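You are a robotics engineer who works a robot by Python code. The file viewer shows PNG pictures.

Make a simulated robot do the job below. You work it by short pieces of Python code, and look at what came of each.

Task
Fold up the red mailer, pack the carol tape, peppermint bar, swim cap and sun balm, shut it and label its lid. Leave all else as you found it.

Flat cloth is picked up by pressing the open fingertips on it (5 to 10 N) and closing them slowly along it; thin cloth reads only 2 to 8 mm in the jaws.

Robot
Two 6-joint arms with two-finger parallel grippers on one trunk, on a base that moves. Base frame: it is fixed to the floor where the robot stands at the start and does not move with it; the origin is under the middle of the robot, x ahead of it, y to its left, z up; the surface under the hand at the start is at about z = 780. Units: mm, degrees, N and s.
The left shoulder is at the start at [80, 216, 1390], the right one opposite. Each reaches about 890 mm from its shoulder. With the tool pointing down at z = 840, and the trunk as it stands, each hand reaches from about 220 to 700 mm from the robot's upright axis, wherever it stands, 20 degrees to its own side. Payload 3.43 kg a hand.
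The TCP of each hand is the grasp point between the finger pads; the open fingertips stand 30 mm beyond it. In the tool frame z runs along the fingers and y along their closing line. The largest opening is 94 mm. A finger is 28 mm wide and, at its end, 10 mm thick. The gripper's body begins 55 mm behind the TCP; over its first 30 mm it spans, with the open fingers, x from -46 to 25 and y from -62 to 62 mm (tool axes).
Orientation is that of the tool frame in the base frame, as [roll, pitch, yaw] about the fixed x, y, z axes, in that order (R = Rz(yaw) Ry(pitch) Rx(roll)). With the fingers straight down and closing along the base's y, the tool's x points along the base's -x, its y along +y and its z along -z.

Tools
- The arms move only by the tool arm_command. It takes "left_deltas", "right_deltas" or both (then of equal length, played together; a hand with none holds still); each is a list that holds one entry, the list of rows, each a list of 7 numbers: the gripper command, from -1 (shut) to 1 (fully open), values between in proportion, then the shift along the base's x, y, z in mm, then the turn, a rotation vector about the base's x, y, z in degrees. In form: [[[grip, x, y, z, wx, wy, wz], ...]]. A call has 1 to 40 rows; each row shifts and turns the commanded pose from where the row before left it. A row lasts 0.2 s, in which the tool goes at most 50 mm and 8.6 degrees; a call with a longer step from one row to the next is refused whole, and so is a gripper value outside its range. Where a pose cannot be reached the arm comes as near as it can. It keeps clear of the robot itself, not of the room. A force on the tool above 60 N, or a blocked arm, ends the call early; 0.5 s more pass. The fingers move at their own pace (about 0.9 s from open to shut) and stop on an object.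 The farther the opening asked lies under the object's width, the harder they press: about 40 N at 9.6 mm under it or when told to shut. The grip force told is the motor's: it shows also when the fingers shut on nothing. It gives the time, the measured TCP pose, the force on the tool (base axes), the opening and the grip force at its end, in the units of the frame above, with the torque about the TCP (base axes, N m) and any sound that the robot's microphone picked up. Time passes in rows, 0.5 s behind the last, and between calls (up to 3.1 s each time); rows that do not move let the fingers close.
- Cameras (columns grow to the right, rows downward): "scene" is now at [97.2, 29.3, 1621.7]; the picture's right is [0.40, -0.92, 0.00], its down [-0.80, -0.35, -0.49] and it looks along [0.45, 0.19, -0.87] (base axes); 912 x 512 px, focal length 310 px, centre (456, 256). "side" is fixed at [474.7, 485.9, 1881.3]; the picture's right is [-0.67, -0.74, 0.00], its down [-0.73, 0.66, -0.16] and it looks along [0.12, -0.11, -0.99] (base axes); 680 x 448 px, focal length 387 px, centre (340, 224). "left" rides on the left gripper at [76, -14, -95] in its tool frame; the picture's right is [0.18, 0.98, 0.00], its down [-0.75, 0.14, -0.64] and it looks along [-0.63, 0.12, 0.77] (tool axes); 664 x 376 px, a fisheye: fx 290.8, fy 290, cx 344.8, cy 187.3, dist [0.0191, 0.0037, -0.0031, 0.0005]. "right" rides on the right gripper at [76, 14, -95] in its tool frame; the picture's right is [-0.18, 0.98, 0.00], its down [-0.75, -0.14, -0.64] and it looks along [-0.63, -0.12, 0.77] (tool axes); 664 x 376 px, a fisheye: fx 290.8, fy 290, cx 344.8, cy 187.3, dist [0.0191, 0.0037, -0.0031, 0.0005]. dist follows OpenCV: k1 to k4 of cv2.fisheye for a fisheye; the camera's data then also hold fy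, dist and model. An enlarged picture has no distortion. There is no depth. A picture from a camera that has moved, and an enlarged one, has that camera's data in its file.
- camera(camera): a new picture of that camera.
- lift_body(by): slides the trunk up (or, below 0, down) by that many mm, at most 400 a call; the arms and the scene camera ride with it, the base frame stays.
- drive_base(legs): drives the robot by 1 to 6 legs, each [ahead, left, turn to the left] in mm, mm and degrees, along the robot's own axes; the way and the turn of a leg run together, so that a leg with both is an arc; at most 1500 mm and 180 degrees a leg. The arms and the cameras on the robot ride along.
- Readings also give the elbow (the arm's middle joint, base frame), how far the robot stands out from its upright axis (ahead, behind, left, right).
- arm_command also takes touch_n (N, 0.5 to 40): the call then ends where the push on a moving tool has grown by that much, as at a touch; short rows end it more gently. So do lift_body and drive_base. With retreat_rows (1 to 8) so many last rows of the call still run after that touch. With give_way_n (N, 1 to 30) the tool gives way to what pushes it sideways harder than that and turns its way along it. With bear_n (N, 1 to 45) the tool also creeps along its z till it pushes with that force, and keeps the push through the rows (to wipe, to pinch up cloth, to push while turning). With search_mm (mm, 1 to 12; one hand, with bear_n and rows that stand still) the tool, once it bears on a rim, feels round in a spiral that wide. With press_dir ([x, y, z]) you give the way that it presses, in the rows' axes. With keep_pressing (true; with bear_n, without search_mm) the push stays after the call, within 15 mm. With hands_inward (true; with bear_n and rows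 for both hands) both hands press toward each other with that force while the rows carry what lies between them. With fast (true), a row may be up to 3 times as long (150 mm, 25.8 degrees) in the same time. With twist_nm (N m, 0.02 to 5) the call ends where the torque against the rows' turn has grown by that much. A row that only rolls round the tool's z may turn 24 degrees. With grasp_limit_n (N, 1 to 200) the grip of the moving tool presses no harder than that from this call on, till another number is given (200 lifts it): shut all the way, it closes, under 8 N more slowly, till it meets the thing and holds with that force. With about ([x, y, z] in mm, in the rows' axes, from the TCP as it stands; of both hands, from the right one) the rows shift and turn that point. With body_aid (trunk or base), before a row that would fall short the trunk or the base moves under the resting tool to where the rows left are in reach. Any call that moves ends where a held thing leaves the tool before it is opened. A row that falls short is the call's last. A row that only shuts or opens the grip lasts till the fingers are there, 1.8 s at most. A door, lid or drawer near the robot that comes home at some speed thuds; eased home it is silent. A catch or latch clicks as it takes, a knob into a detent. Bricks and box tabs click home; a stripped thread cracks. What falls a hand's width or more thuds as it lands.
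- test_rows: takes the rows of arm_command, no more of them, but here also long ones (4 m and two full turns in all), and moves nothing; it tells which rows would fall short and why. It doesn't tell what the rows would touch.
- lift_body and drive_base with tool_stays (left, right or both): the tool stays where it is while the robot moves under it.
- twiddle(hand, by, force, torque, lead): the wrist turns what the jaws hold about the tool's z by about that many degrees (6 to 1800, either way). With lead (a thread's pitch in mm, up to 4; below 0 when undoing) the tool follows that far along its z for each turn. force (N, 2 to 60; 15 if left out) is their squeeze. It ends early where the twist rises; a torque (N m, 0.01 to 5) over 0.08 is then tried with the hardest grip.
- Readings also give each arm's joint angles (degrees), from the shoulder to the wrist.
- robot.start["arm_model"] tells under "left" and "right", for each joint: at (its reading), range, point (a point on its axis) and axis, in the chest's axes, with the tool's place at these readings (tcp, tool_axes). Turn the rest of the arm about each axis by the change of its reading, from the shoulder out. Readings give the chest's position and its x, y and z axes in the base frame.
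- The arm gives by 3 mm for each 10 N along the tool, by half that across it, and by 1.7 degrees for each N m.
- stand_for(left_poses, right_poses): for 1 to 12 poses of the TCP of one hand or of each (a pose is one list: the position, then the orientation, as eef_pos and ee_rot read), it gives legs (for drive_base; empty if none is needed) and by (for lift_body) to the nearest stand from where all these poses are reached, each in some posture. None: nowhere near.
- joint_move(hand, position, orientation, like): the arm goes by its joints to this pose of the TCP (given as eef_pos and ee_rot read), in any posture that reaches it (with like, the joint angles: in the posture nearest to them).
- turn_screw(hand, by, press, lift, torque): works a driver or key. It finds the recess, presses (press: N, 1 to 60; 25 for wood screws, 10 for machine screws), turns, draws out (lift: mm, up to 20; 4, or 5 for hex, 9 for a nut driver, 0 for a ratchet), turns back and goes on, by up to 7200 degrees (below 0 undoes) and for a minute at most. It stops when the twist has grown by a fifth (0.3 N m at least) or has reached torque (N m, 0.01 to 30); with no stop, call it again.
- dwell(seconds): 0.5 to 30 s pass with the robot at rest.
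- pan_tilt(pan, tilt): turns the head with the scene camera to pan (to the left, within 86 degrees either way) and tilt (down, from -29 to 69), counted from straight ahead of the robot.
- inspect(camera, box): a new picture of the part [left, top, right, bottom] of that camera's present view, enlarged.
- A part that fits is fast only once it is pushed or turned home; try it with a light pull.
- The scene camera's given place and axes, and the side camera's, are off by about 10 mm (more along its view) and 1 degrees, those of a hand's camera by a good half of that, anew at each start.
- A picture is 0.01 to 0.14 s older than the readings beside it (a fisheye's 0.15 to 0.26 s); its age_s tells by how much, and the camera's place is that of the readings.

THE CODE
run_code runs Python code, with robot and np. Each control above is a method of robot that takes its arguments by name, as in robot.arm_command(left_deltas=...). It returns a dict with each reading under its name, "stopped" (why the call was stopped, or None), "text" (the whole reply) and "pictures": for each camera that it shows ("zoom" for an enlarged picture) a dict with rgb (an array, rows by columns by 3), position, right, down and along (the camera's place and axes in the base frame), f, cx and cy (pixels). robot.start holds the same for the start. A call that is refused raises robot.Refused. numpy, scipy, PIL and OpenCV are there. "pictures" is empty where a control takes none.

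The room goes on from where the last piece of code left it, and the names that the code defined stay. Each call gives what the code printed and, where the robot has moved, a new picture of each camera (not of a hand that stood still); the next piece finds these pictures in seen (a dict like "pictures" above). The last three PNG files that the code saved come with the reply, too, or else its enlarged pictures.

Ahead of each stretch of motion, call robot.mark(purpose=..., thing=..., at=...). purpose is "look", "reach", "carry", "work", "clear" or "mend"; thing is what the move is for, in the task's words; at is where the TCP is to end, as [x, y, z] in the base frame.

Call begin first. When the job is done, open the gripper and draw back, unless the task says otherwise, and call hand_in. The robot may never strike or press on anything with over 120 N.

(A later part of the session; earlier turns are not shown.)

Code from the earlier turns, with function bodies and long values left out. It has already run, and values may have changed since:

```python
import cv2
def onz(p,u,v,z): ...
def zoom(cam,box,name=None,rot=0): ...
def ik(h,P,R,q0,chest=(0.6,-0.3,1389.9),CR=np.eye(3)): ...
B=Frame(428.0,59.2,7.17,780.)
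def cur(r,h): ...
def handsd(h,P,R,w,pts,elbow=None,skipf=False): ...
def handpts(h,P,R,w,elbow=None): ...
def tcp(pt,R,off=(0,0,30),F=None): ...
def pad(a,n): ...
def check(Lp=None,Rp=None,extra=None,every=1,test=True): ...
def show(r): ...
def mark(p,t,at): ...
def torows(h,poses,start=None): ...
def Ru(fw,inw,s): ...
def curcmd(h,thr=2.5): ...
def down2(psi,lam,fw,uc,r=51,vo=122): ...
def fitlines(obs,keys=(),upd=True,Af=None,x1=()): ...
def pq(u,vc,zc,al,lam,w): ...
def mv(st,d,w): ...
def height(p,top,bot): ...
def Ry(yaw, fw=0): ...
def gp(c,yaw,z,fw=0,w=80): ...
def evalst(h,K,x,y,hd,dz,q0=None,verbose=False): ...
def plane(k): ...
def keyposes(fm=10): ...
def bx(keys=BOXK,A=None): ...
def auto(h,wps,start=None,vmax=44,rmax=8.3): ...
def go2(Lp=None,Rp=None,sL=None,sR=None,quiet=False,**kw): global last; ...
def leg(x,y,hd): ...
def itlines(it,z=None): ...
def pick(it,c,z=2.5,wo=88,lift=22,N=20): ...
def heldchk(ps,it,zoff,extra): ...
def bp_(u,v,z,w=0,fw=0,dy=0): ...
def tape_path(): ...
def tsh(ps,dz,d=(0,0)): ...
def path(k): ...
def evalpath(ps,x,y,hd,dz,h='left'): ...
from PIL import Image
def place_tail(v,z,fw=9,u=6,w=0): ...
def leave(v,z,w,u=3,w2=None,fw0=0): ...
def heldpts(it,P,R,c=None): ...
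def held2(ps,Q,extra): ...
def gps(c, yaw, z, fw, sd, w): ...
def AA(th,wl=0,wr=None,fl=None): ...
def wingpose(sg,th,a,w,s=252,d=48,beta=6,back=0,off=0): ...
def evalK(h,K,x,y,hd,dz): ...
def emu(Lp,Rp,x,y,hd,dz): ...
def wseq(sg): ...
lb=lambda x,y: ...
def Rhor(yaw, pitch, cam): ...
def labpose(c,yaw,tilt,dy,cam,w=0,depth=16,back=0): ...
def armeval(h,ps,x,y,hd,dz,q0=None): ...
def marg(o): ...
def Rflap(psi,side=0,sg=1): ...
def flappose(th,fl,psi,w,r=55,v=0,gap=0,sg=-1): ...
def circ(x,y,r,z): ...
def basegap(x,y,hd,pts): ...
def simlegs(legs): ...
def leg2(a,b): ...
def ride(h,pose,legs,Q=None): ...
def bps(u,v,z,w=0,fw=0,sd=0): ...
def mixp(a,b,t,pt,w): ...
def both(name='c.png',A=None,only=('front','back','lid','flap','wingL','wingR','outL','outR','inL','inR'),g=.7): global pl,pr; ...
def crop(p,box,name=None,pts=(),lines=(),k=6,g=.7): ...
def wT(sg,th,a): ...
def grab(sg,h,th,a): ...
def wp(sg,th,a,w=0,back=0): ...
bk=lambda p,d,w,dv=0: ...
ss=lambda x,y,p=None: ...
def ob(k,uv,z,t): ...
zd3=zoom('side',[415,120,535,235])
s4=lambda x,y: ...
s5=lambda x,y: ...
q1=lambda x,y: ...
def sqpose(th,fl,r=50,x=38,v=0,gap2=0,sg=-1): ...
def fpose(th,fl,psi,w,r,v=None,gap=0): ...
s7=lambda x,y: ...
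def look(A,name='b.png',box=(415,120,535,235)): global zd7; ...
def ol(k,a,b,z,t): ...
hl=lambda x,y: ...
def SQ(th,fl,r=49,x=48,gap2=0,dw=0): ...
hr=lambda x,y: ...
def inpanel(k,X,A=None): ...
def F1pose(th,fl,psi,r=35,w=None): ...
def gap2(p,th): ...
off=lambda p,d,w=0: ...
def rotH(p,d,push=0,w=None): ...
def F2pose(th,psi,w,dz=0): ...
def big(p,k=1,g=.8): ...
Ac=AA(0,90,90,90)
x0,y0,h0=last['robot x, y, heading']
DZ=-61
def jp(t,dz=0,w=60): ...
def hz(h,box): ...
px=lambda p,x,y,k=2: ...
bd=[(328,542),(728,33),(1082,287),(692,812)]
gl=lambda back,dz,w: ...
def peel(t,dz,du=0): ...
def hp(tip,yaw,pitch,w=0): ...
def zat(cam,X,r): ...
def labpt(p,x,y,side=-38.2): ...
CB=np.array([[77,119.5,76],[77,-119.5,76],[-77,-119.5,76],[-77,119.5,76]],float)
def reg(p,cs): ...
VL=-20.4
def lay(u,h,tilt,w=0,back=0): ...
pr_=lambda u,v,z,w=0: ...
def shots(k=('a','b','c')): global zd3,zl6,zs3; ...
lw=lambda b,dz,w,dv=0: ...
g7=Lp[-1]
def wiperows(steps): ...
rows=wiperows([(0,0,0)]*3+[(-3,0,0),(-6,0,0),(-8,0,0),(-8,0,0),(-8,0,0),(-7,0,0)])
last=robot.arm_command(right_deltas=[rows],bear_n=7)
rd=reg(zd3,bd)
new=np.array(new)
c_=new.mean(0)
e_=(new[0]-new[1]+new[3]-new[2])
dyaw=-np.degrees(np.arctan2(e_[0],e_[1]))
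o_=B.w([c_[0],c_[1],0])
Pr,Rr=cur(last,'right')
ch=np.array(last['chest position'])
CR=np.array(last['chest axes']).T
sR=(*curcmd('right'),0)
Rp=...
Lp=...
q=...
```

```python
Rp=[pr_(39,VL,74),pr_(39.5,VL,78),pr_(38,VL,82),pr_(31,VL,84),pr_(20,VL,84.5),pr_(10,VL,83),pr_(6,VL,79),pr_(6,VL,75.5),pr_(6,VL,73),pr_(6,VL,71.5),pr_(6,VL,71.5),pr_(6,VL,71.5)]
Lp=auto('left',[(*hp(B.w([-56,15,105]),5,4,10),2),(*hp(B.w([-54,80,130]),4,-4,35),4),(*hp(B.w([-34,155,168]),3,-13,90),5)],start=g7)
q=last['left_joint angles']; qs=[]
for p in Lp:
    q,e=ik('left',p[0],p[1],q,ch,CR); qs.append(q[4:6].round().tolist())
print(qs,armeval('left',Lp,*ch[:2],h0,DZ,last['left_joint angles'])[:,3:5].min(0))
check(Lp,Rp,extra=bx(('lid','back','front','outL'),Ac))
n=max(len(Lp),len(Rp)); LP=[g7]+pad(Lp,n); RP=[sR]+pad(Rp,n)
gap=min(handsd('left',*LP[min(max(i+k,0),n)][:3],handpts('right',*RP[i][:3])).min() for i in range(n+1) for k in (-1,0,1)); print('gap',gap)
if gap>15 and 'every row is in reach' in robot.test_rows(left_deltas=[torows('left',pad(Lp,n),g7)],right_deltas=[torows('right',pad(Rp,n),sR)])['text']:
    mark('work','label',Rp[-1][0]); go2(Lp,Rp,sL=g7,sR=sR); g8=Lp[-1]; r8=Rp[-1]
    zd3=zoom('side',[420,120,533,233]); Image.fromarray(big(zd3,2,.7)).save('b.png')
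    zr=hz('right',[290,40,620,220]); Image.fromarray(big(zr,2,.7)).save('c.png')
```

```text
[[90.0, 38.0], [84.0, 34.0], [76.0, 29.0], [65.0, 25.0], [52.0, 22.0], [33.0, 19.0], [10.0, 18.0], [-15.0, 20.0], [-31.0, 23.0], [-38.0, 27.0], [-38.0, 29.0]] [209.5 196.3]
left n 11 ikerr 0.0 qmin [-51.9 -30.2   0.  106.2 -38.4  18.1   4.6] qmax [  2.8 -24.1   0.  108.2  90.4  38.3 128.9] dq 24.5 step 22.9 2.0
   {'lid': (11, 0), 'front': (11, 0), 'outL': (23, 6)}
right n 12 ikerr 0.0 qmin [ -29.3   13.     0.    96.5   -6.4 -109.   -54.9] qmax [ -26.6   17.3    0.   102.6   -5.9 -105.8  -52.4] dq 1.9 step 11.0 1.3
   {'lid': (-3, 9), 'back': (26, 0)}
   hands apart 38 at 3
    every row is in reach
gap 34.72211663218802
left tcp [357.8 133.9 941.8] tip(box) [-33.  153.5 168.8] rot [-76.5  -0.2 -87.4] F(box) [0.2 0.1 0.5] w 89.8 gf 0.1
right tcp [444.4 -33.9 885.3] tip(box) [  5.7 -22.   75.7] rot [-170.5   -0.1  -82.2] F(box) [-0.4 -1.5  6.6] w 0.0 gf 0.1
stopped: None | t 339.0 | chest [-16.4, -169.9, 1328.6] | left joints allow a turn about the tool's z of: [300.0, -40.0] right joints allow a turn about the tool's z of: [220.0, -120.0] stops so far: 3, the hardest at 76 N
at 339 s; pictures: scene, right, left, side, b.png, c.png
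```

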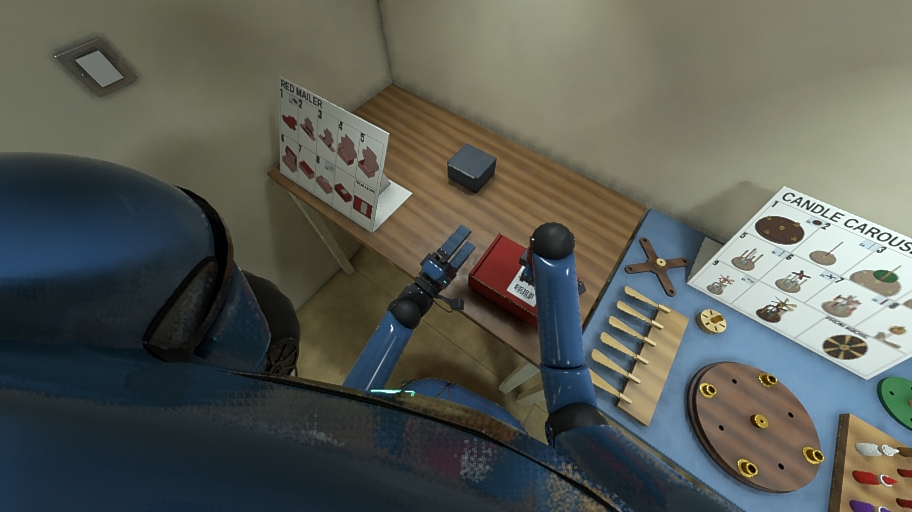

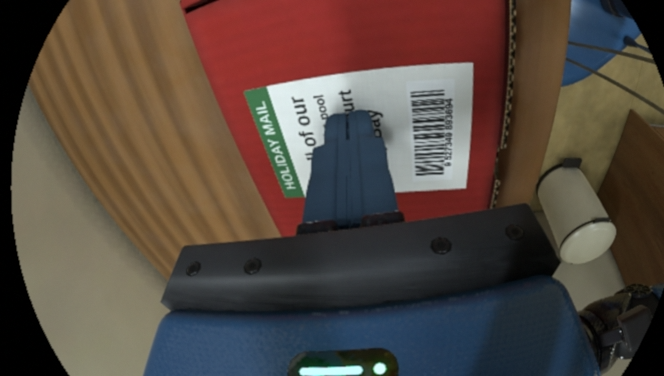

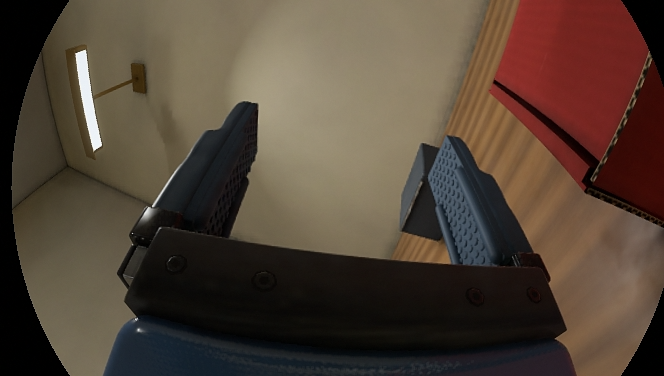

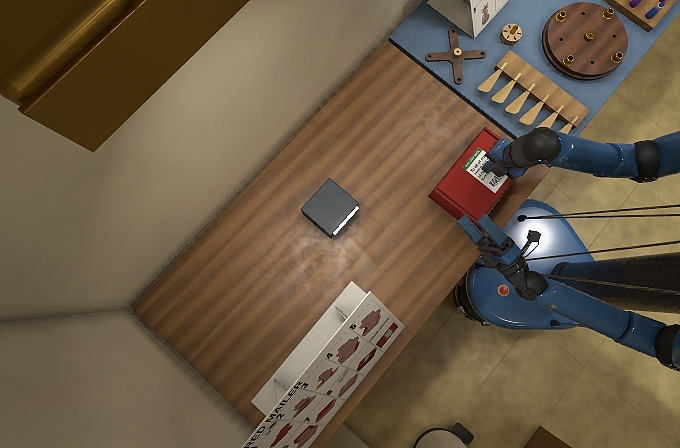

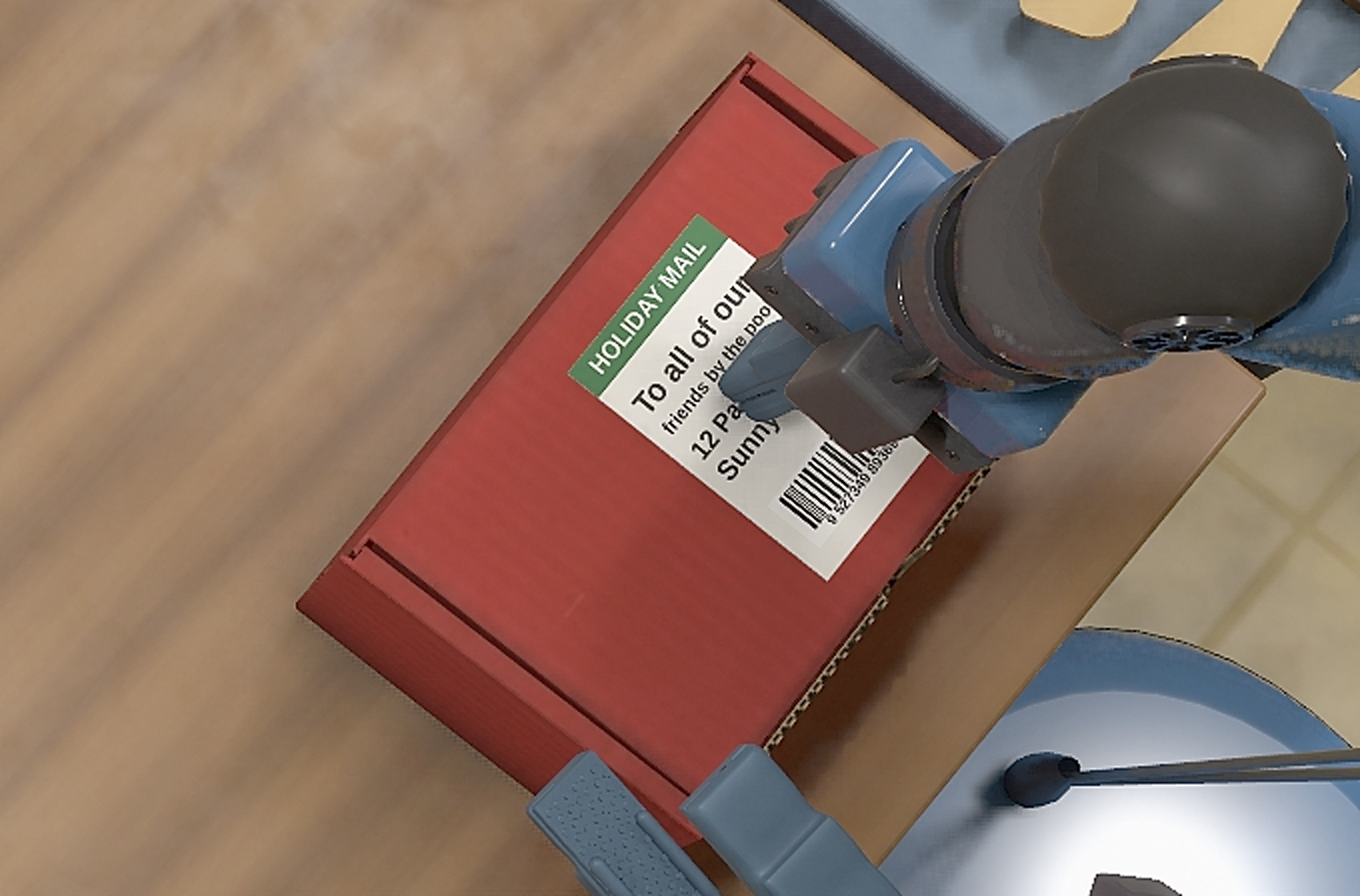

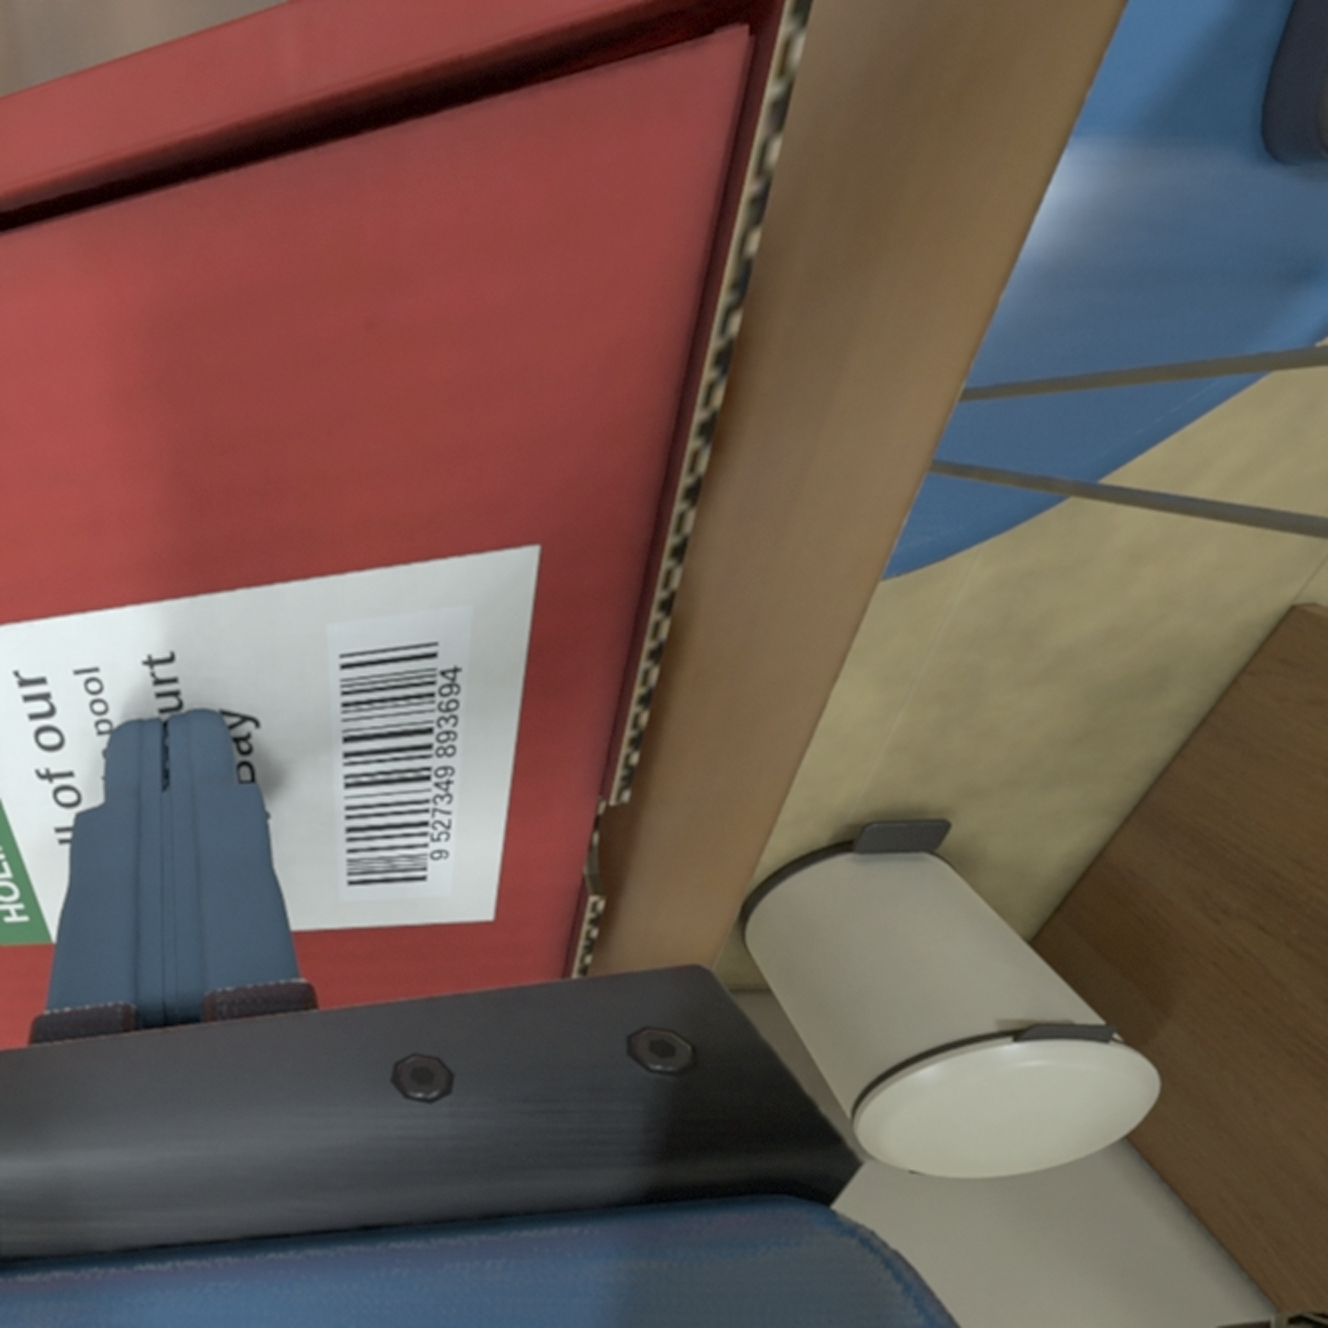

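```python
Rp=[pr_(6,VL,70.3),pr_(6,VL,70.3),pr_(6,VL,76),pr_(3,VL,82),pr_(-8,VL,84),pr_(-22,VL,84),pr_(-30,VL,82),pr_(-32,VL,78),pr_(-32,VL,75),pr_(-32,VL,72),pr_(-32,VL,70),pr_(-32,VL,69.5),pr_(-32,VL,69.5)]
t=robot.test_rows(right_deltas=[torows('right',Rp,r8)])['text']; print(t)
if 'every row is in reach' in t:
    mark('work','label',Rp[-1][0]); go2(None,Rp,sR=r8); r9=Rp[-1]
    zd3=zoom('side',[420,120,533,233]); Image.fromarray(big(zd3,2,.7)).save('b.png')
```

```text
every row is in reach
left tcp [358.3 133.8 941.9] tip(box) [-32.5 153.3 168.9] rot [-76.6  -0.3 -87.3] F(box) [0.5 0.2 0.4] w 89.8 gf 0.0
right tcp [407.8 -37.7 883.8] tip(box) [-31.  -20.8  74.2] rot [-170.3   -0.1  -82.2] F(box) [ 1.7 -1.4  9.6] w 0.0 gf 0.1
stopped: None | t 341.6 | chest [-16.1, -170.1, 1328.7] | right joints allow a turn about the tool's z of: [220.0, -120.0] stops so far: 3, the hardest at 76 N
at 342 s; pictures: scene, right, side, b.png
```

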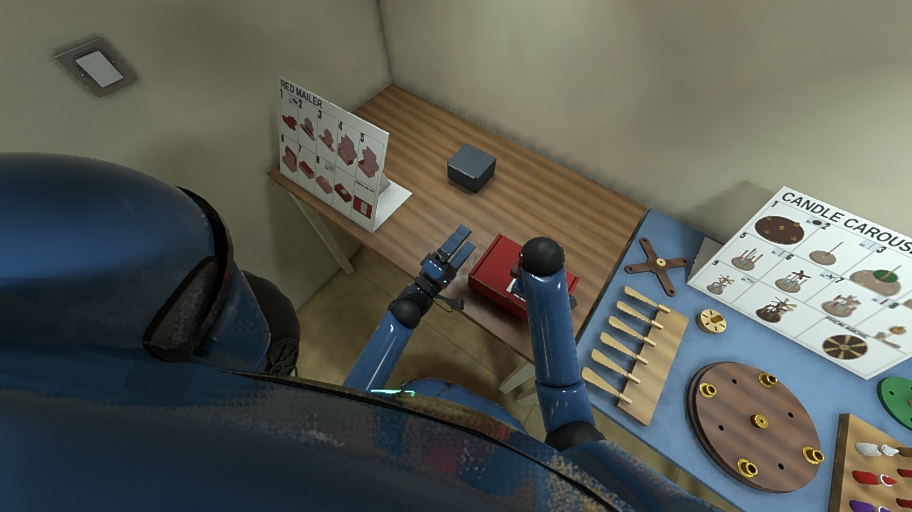

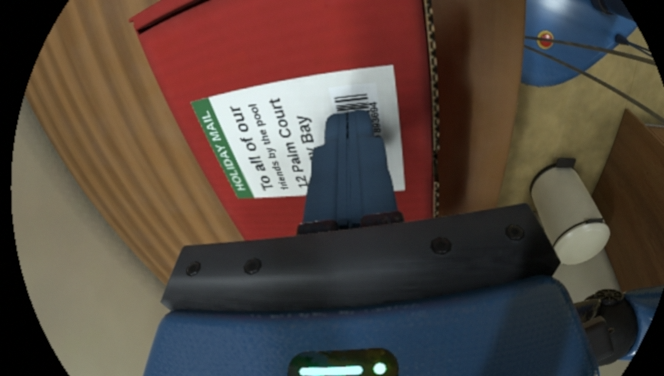

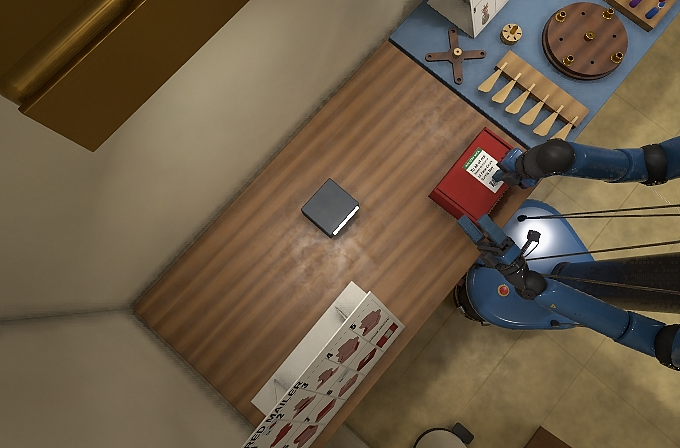

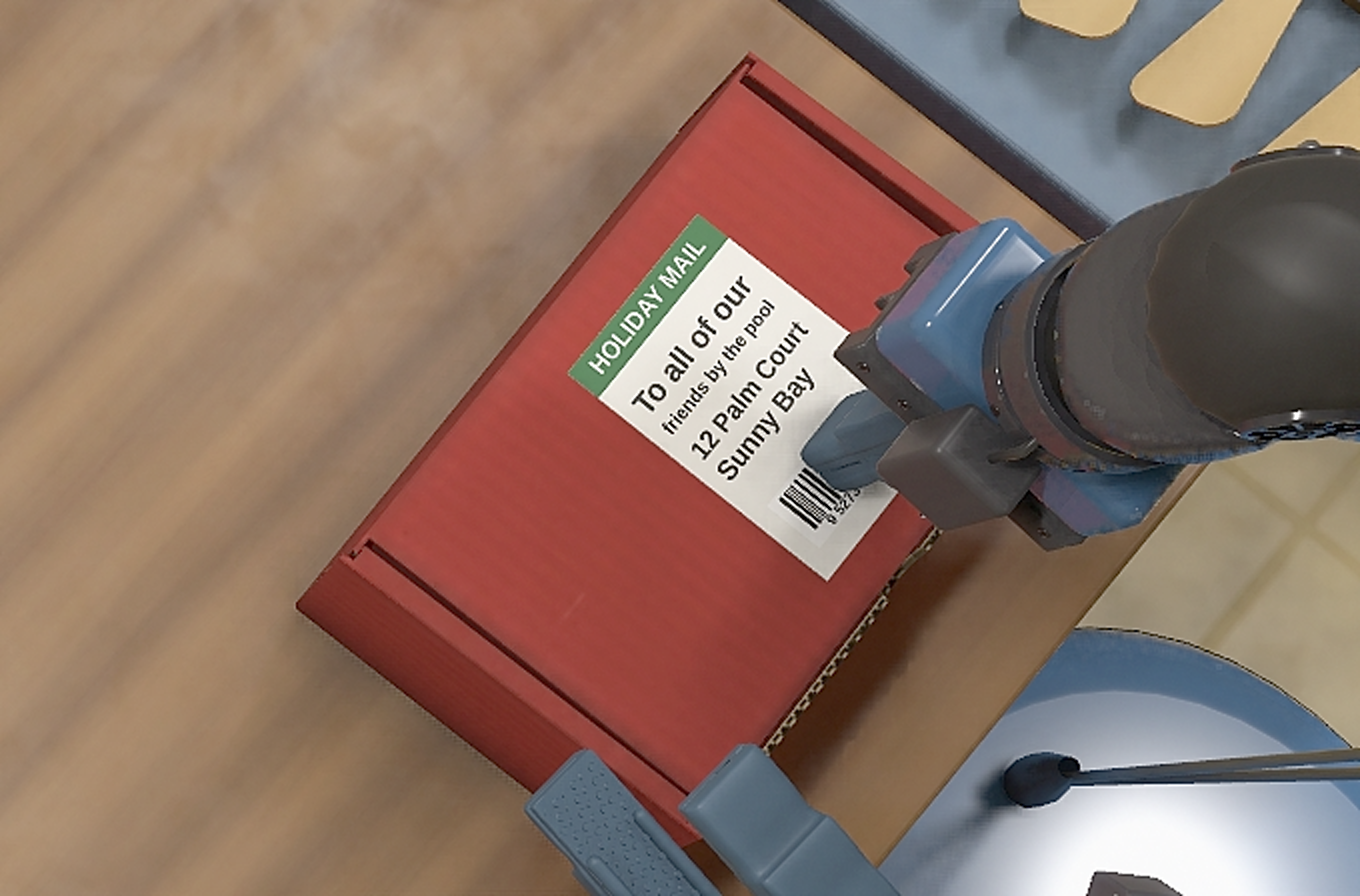

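```python
R1=Ru(18,4,-1); R2=Ru(30,8,-1)
Rp=[pr_(-32,VL,76),pr_(-32,VL,86)]
Rp+=auto('right',[(tcp([-18,-65,135],R1),R1,45,3),(tcp([5,-170,190],R2),R2,90,4)],start=Rp[-1])
check(None,Rp,extra=bx(('lid','outR'),Ac),test=False); t=robot.test_rows(right_deltas=[torows('right',Rp,r9)])['text']; print(t)
if 'every row is in reach' in t:
    mark('clear','label',Rp[-1][0]); go2(None,Rp,sR=r9); r10=Rp[-1]
    zd3=zoom('side',[420,120,533,233]); Image.fromarray(big(zd3,2,.7)).save('b.png')
    zs3=zoom('scene',[460,228,590,338]); Image.fromarray(big(zs3,2,.7)).save('a.png')
```

```text
right n 9 ikerr 0.0 qmin [ -33.    -3.     0.   107.9   -8.6 -111.6  -71.3] qmax [ -10.2    9.6    0.   140.    -3.8 -106.4  -49.3] dq 5.7 step 39.8 3.1
   {'lid': (0, 0)}
   hands apart 78 at 0
every row is in reach
left tcp [358.8 134.  941.1] tip(box) [-32.  153.5 168.1] rot [-76.6  -0.3 -87.3] F(box) [-0.7 -0.5  0.3] w 89.8 gf 0.1
right tcp [ 453.7 -186.3  996.7] tip(box) [   3.8 -170.7  190.8] rot [-150.4    6.6  -80.3] F(box) [0.1 0.2 0.1] w 90.0 gf 0.1
stopped: None | t 343.8 | chest [-15.8, -169.6, 1328.9] | right joints allow a turn about the tool's z of: [240.0, -100.0] stops so far: 3, the hardest at 76 N
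at 344 s; pictures: scene, right, side, b.png, a.png
```

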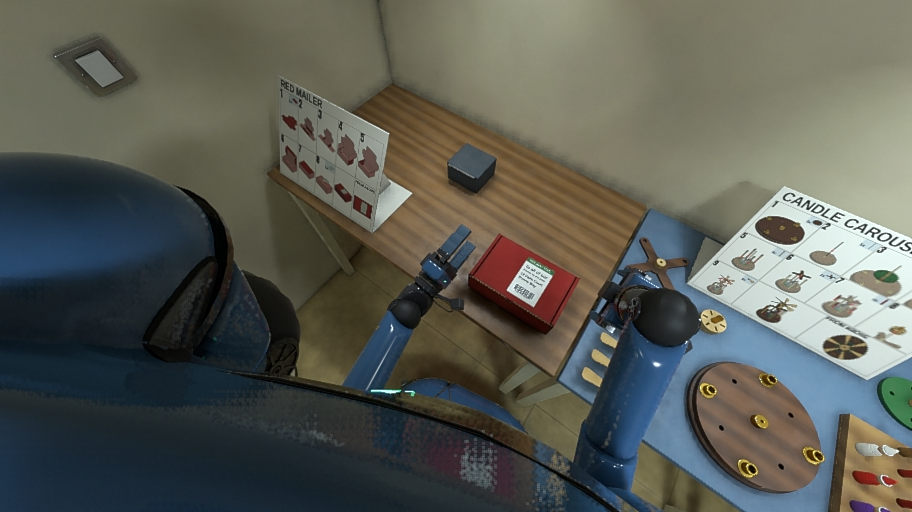

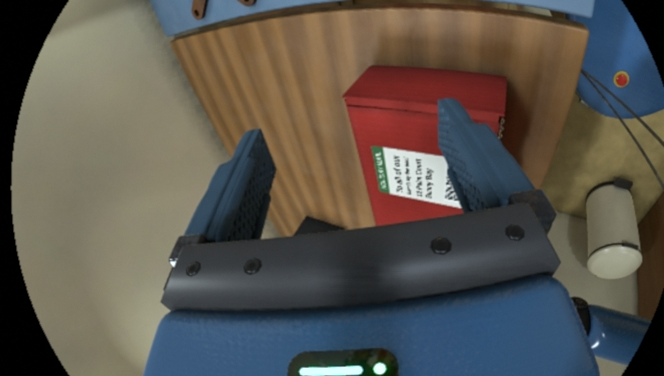

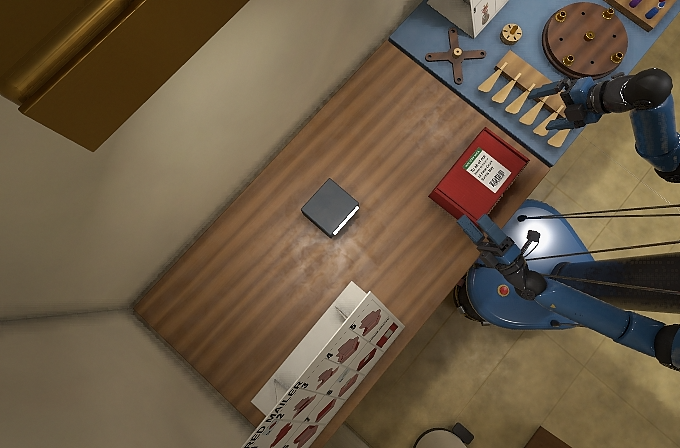

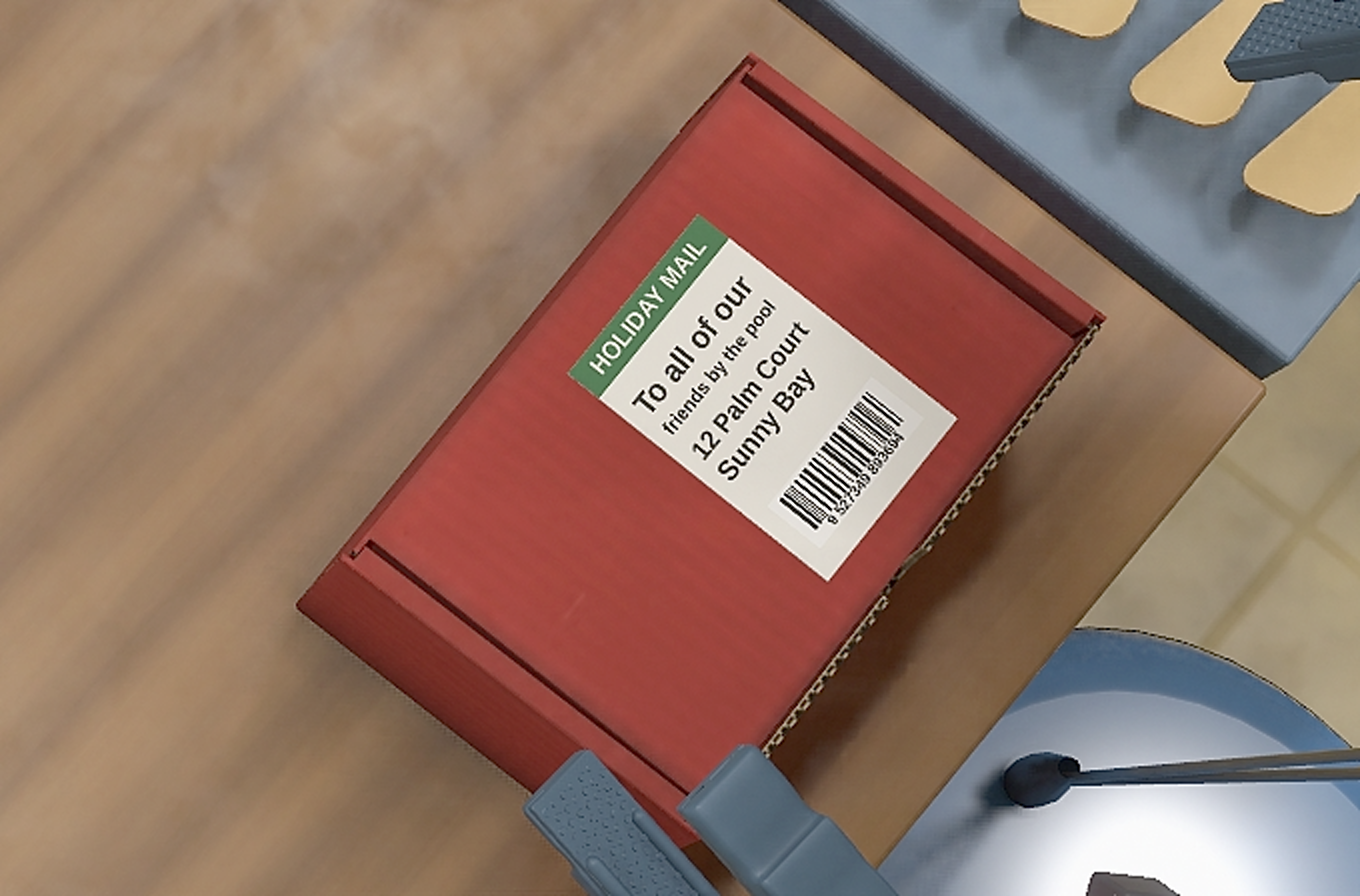

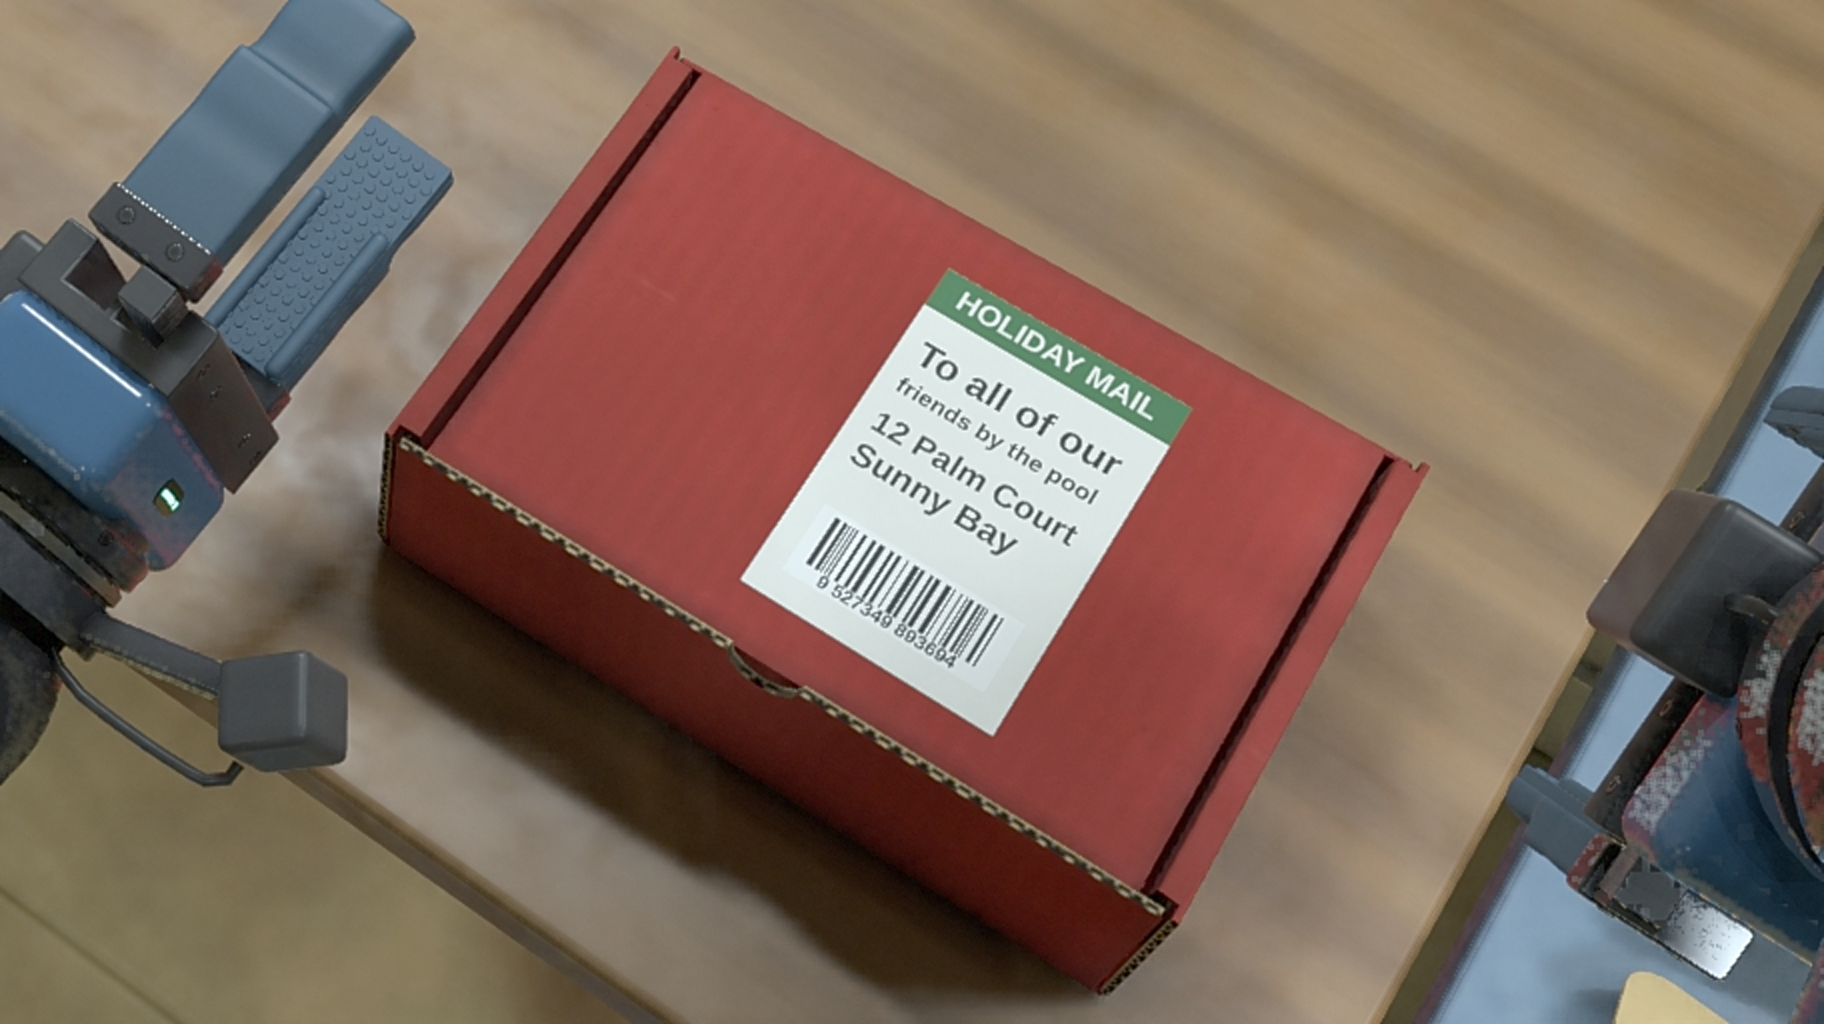

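```python
H=cv2.getPerspectiveTransform(np.float32([(675,46),(1430,467),(1184,917),(386,433)]),np.float32(CB[:,:2]))
q=cv2.perspectiveTransform(np.float32([[(948,268),(1192,408),(994,736),(741,579)]]),H)[0]; print(q.round(1).tolist(),'centre',q.mean(0),'yaw',np.degrees(np.arctan2(*(q[:2].mean(0)-q[2:].mean(0))[::-1])))
a=robot.start['pictures']['side']['rgb']; b=robot.camera(camera='side')['pictures']['side']['rgb']
Image.fromarray(np.vstack([a,b])).resize((1020,1344),Image.BICUBIC).save('a.png')
zr=hz('right',[350,120,480,220]); Image.fromarray(big(zr,2,.7)).save('c.png')
```

```text
[[56.599998474121094, 18.700000762939453], [55.900001525878906, -57.599998474121094], [-61.0, -57.20000076293945], [-59.70000076293945, 19.0]] centre [ -2.1 -19.3] yaw -0.16978768
at 344 s; pictures: a.png, c.png
```

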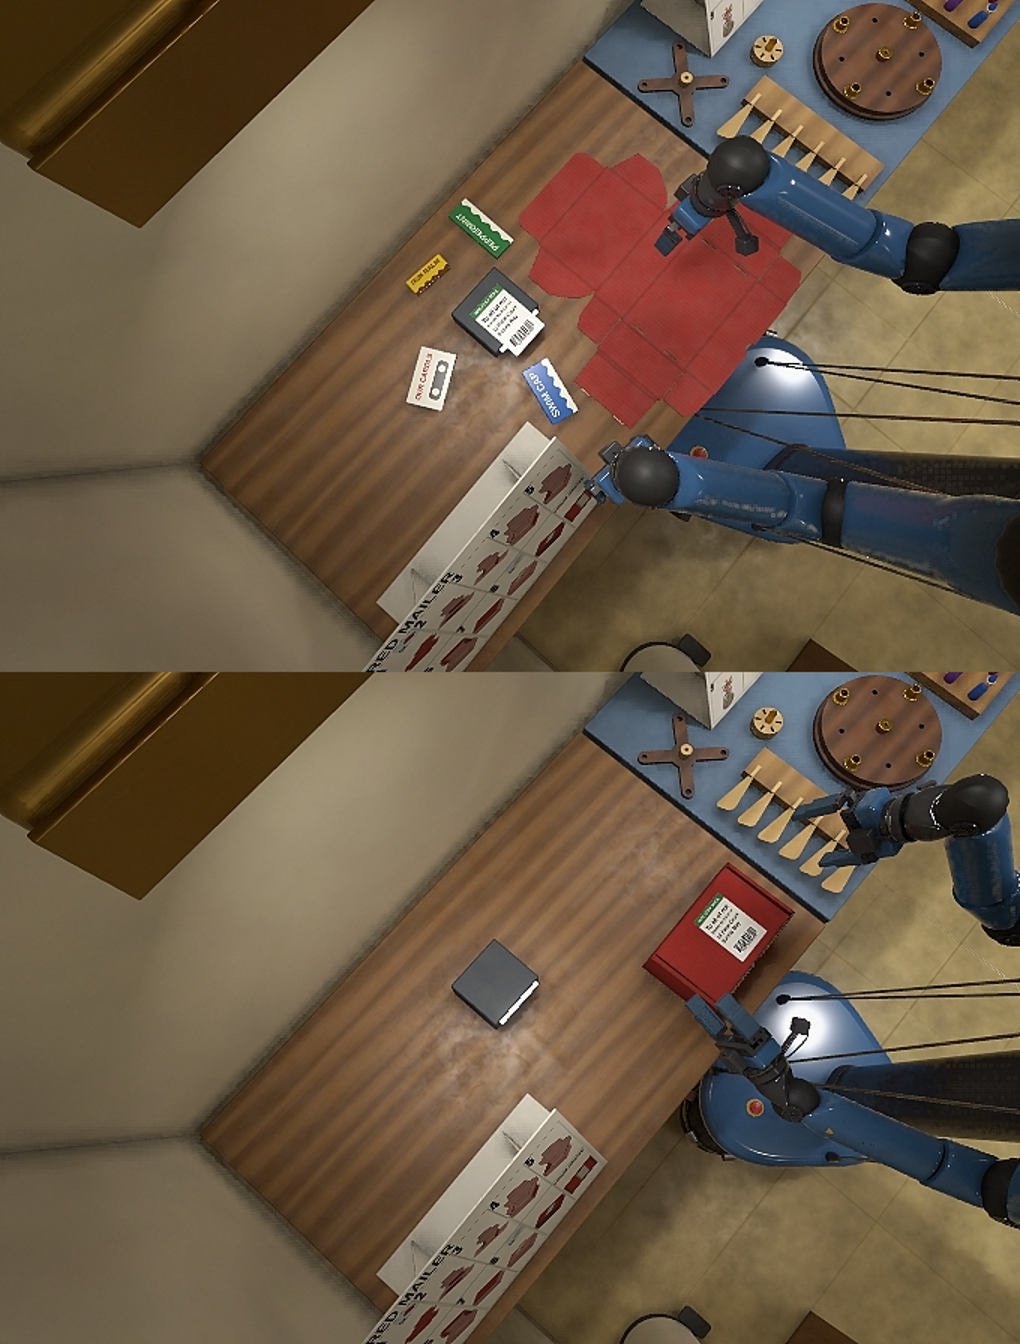

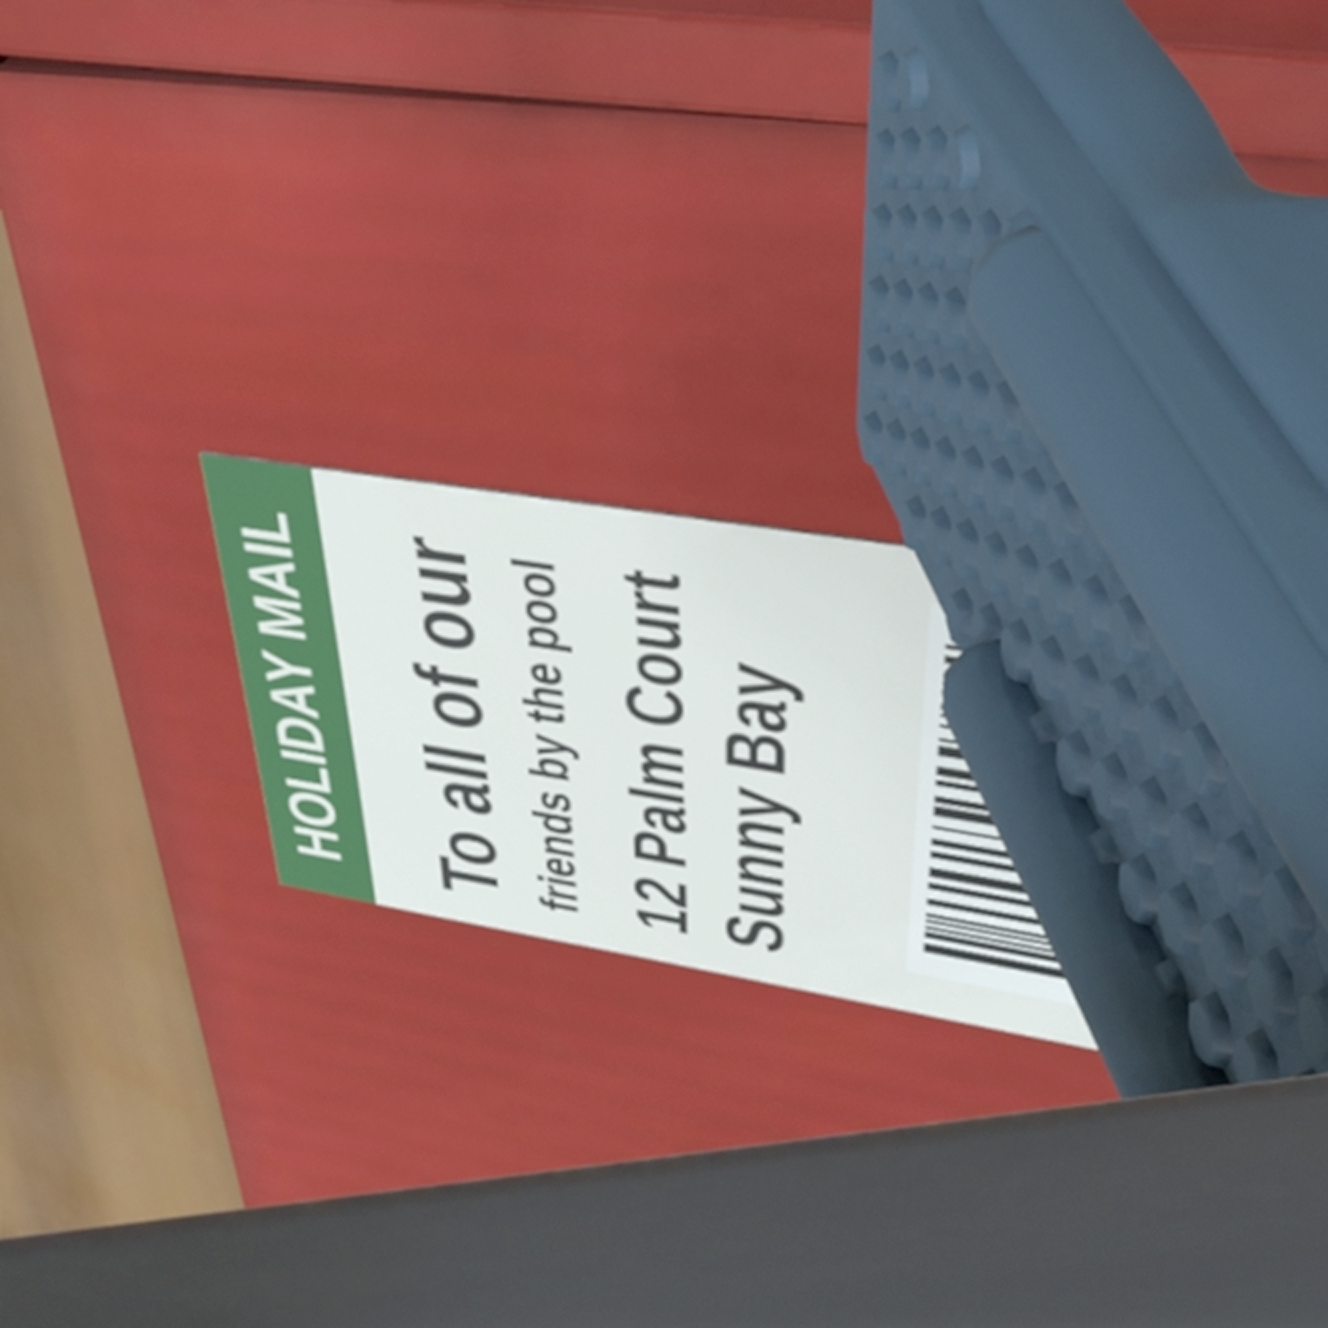

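Request:
hand_in()

```text
Handed in.
```

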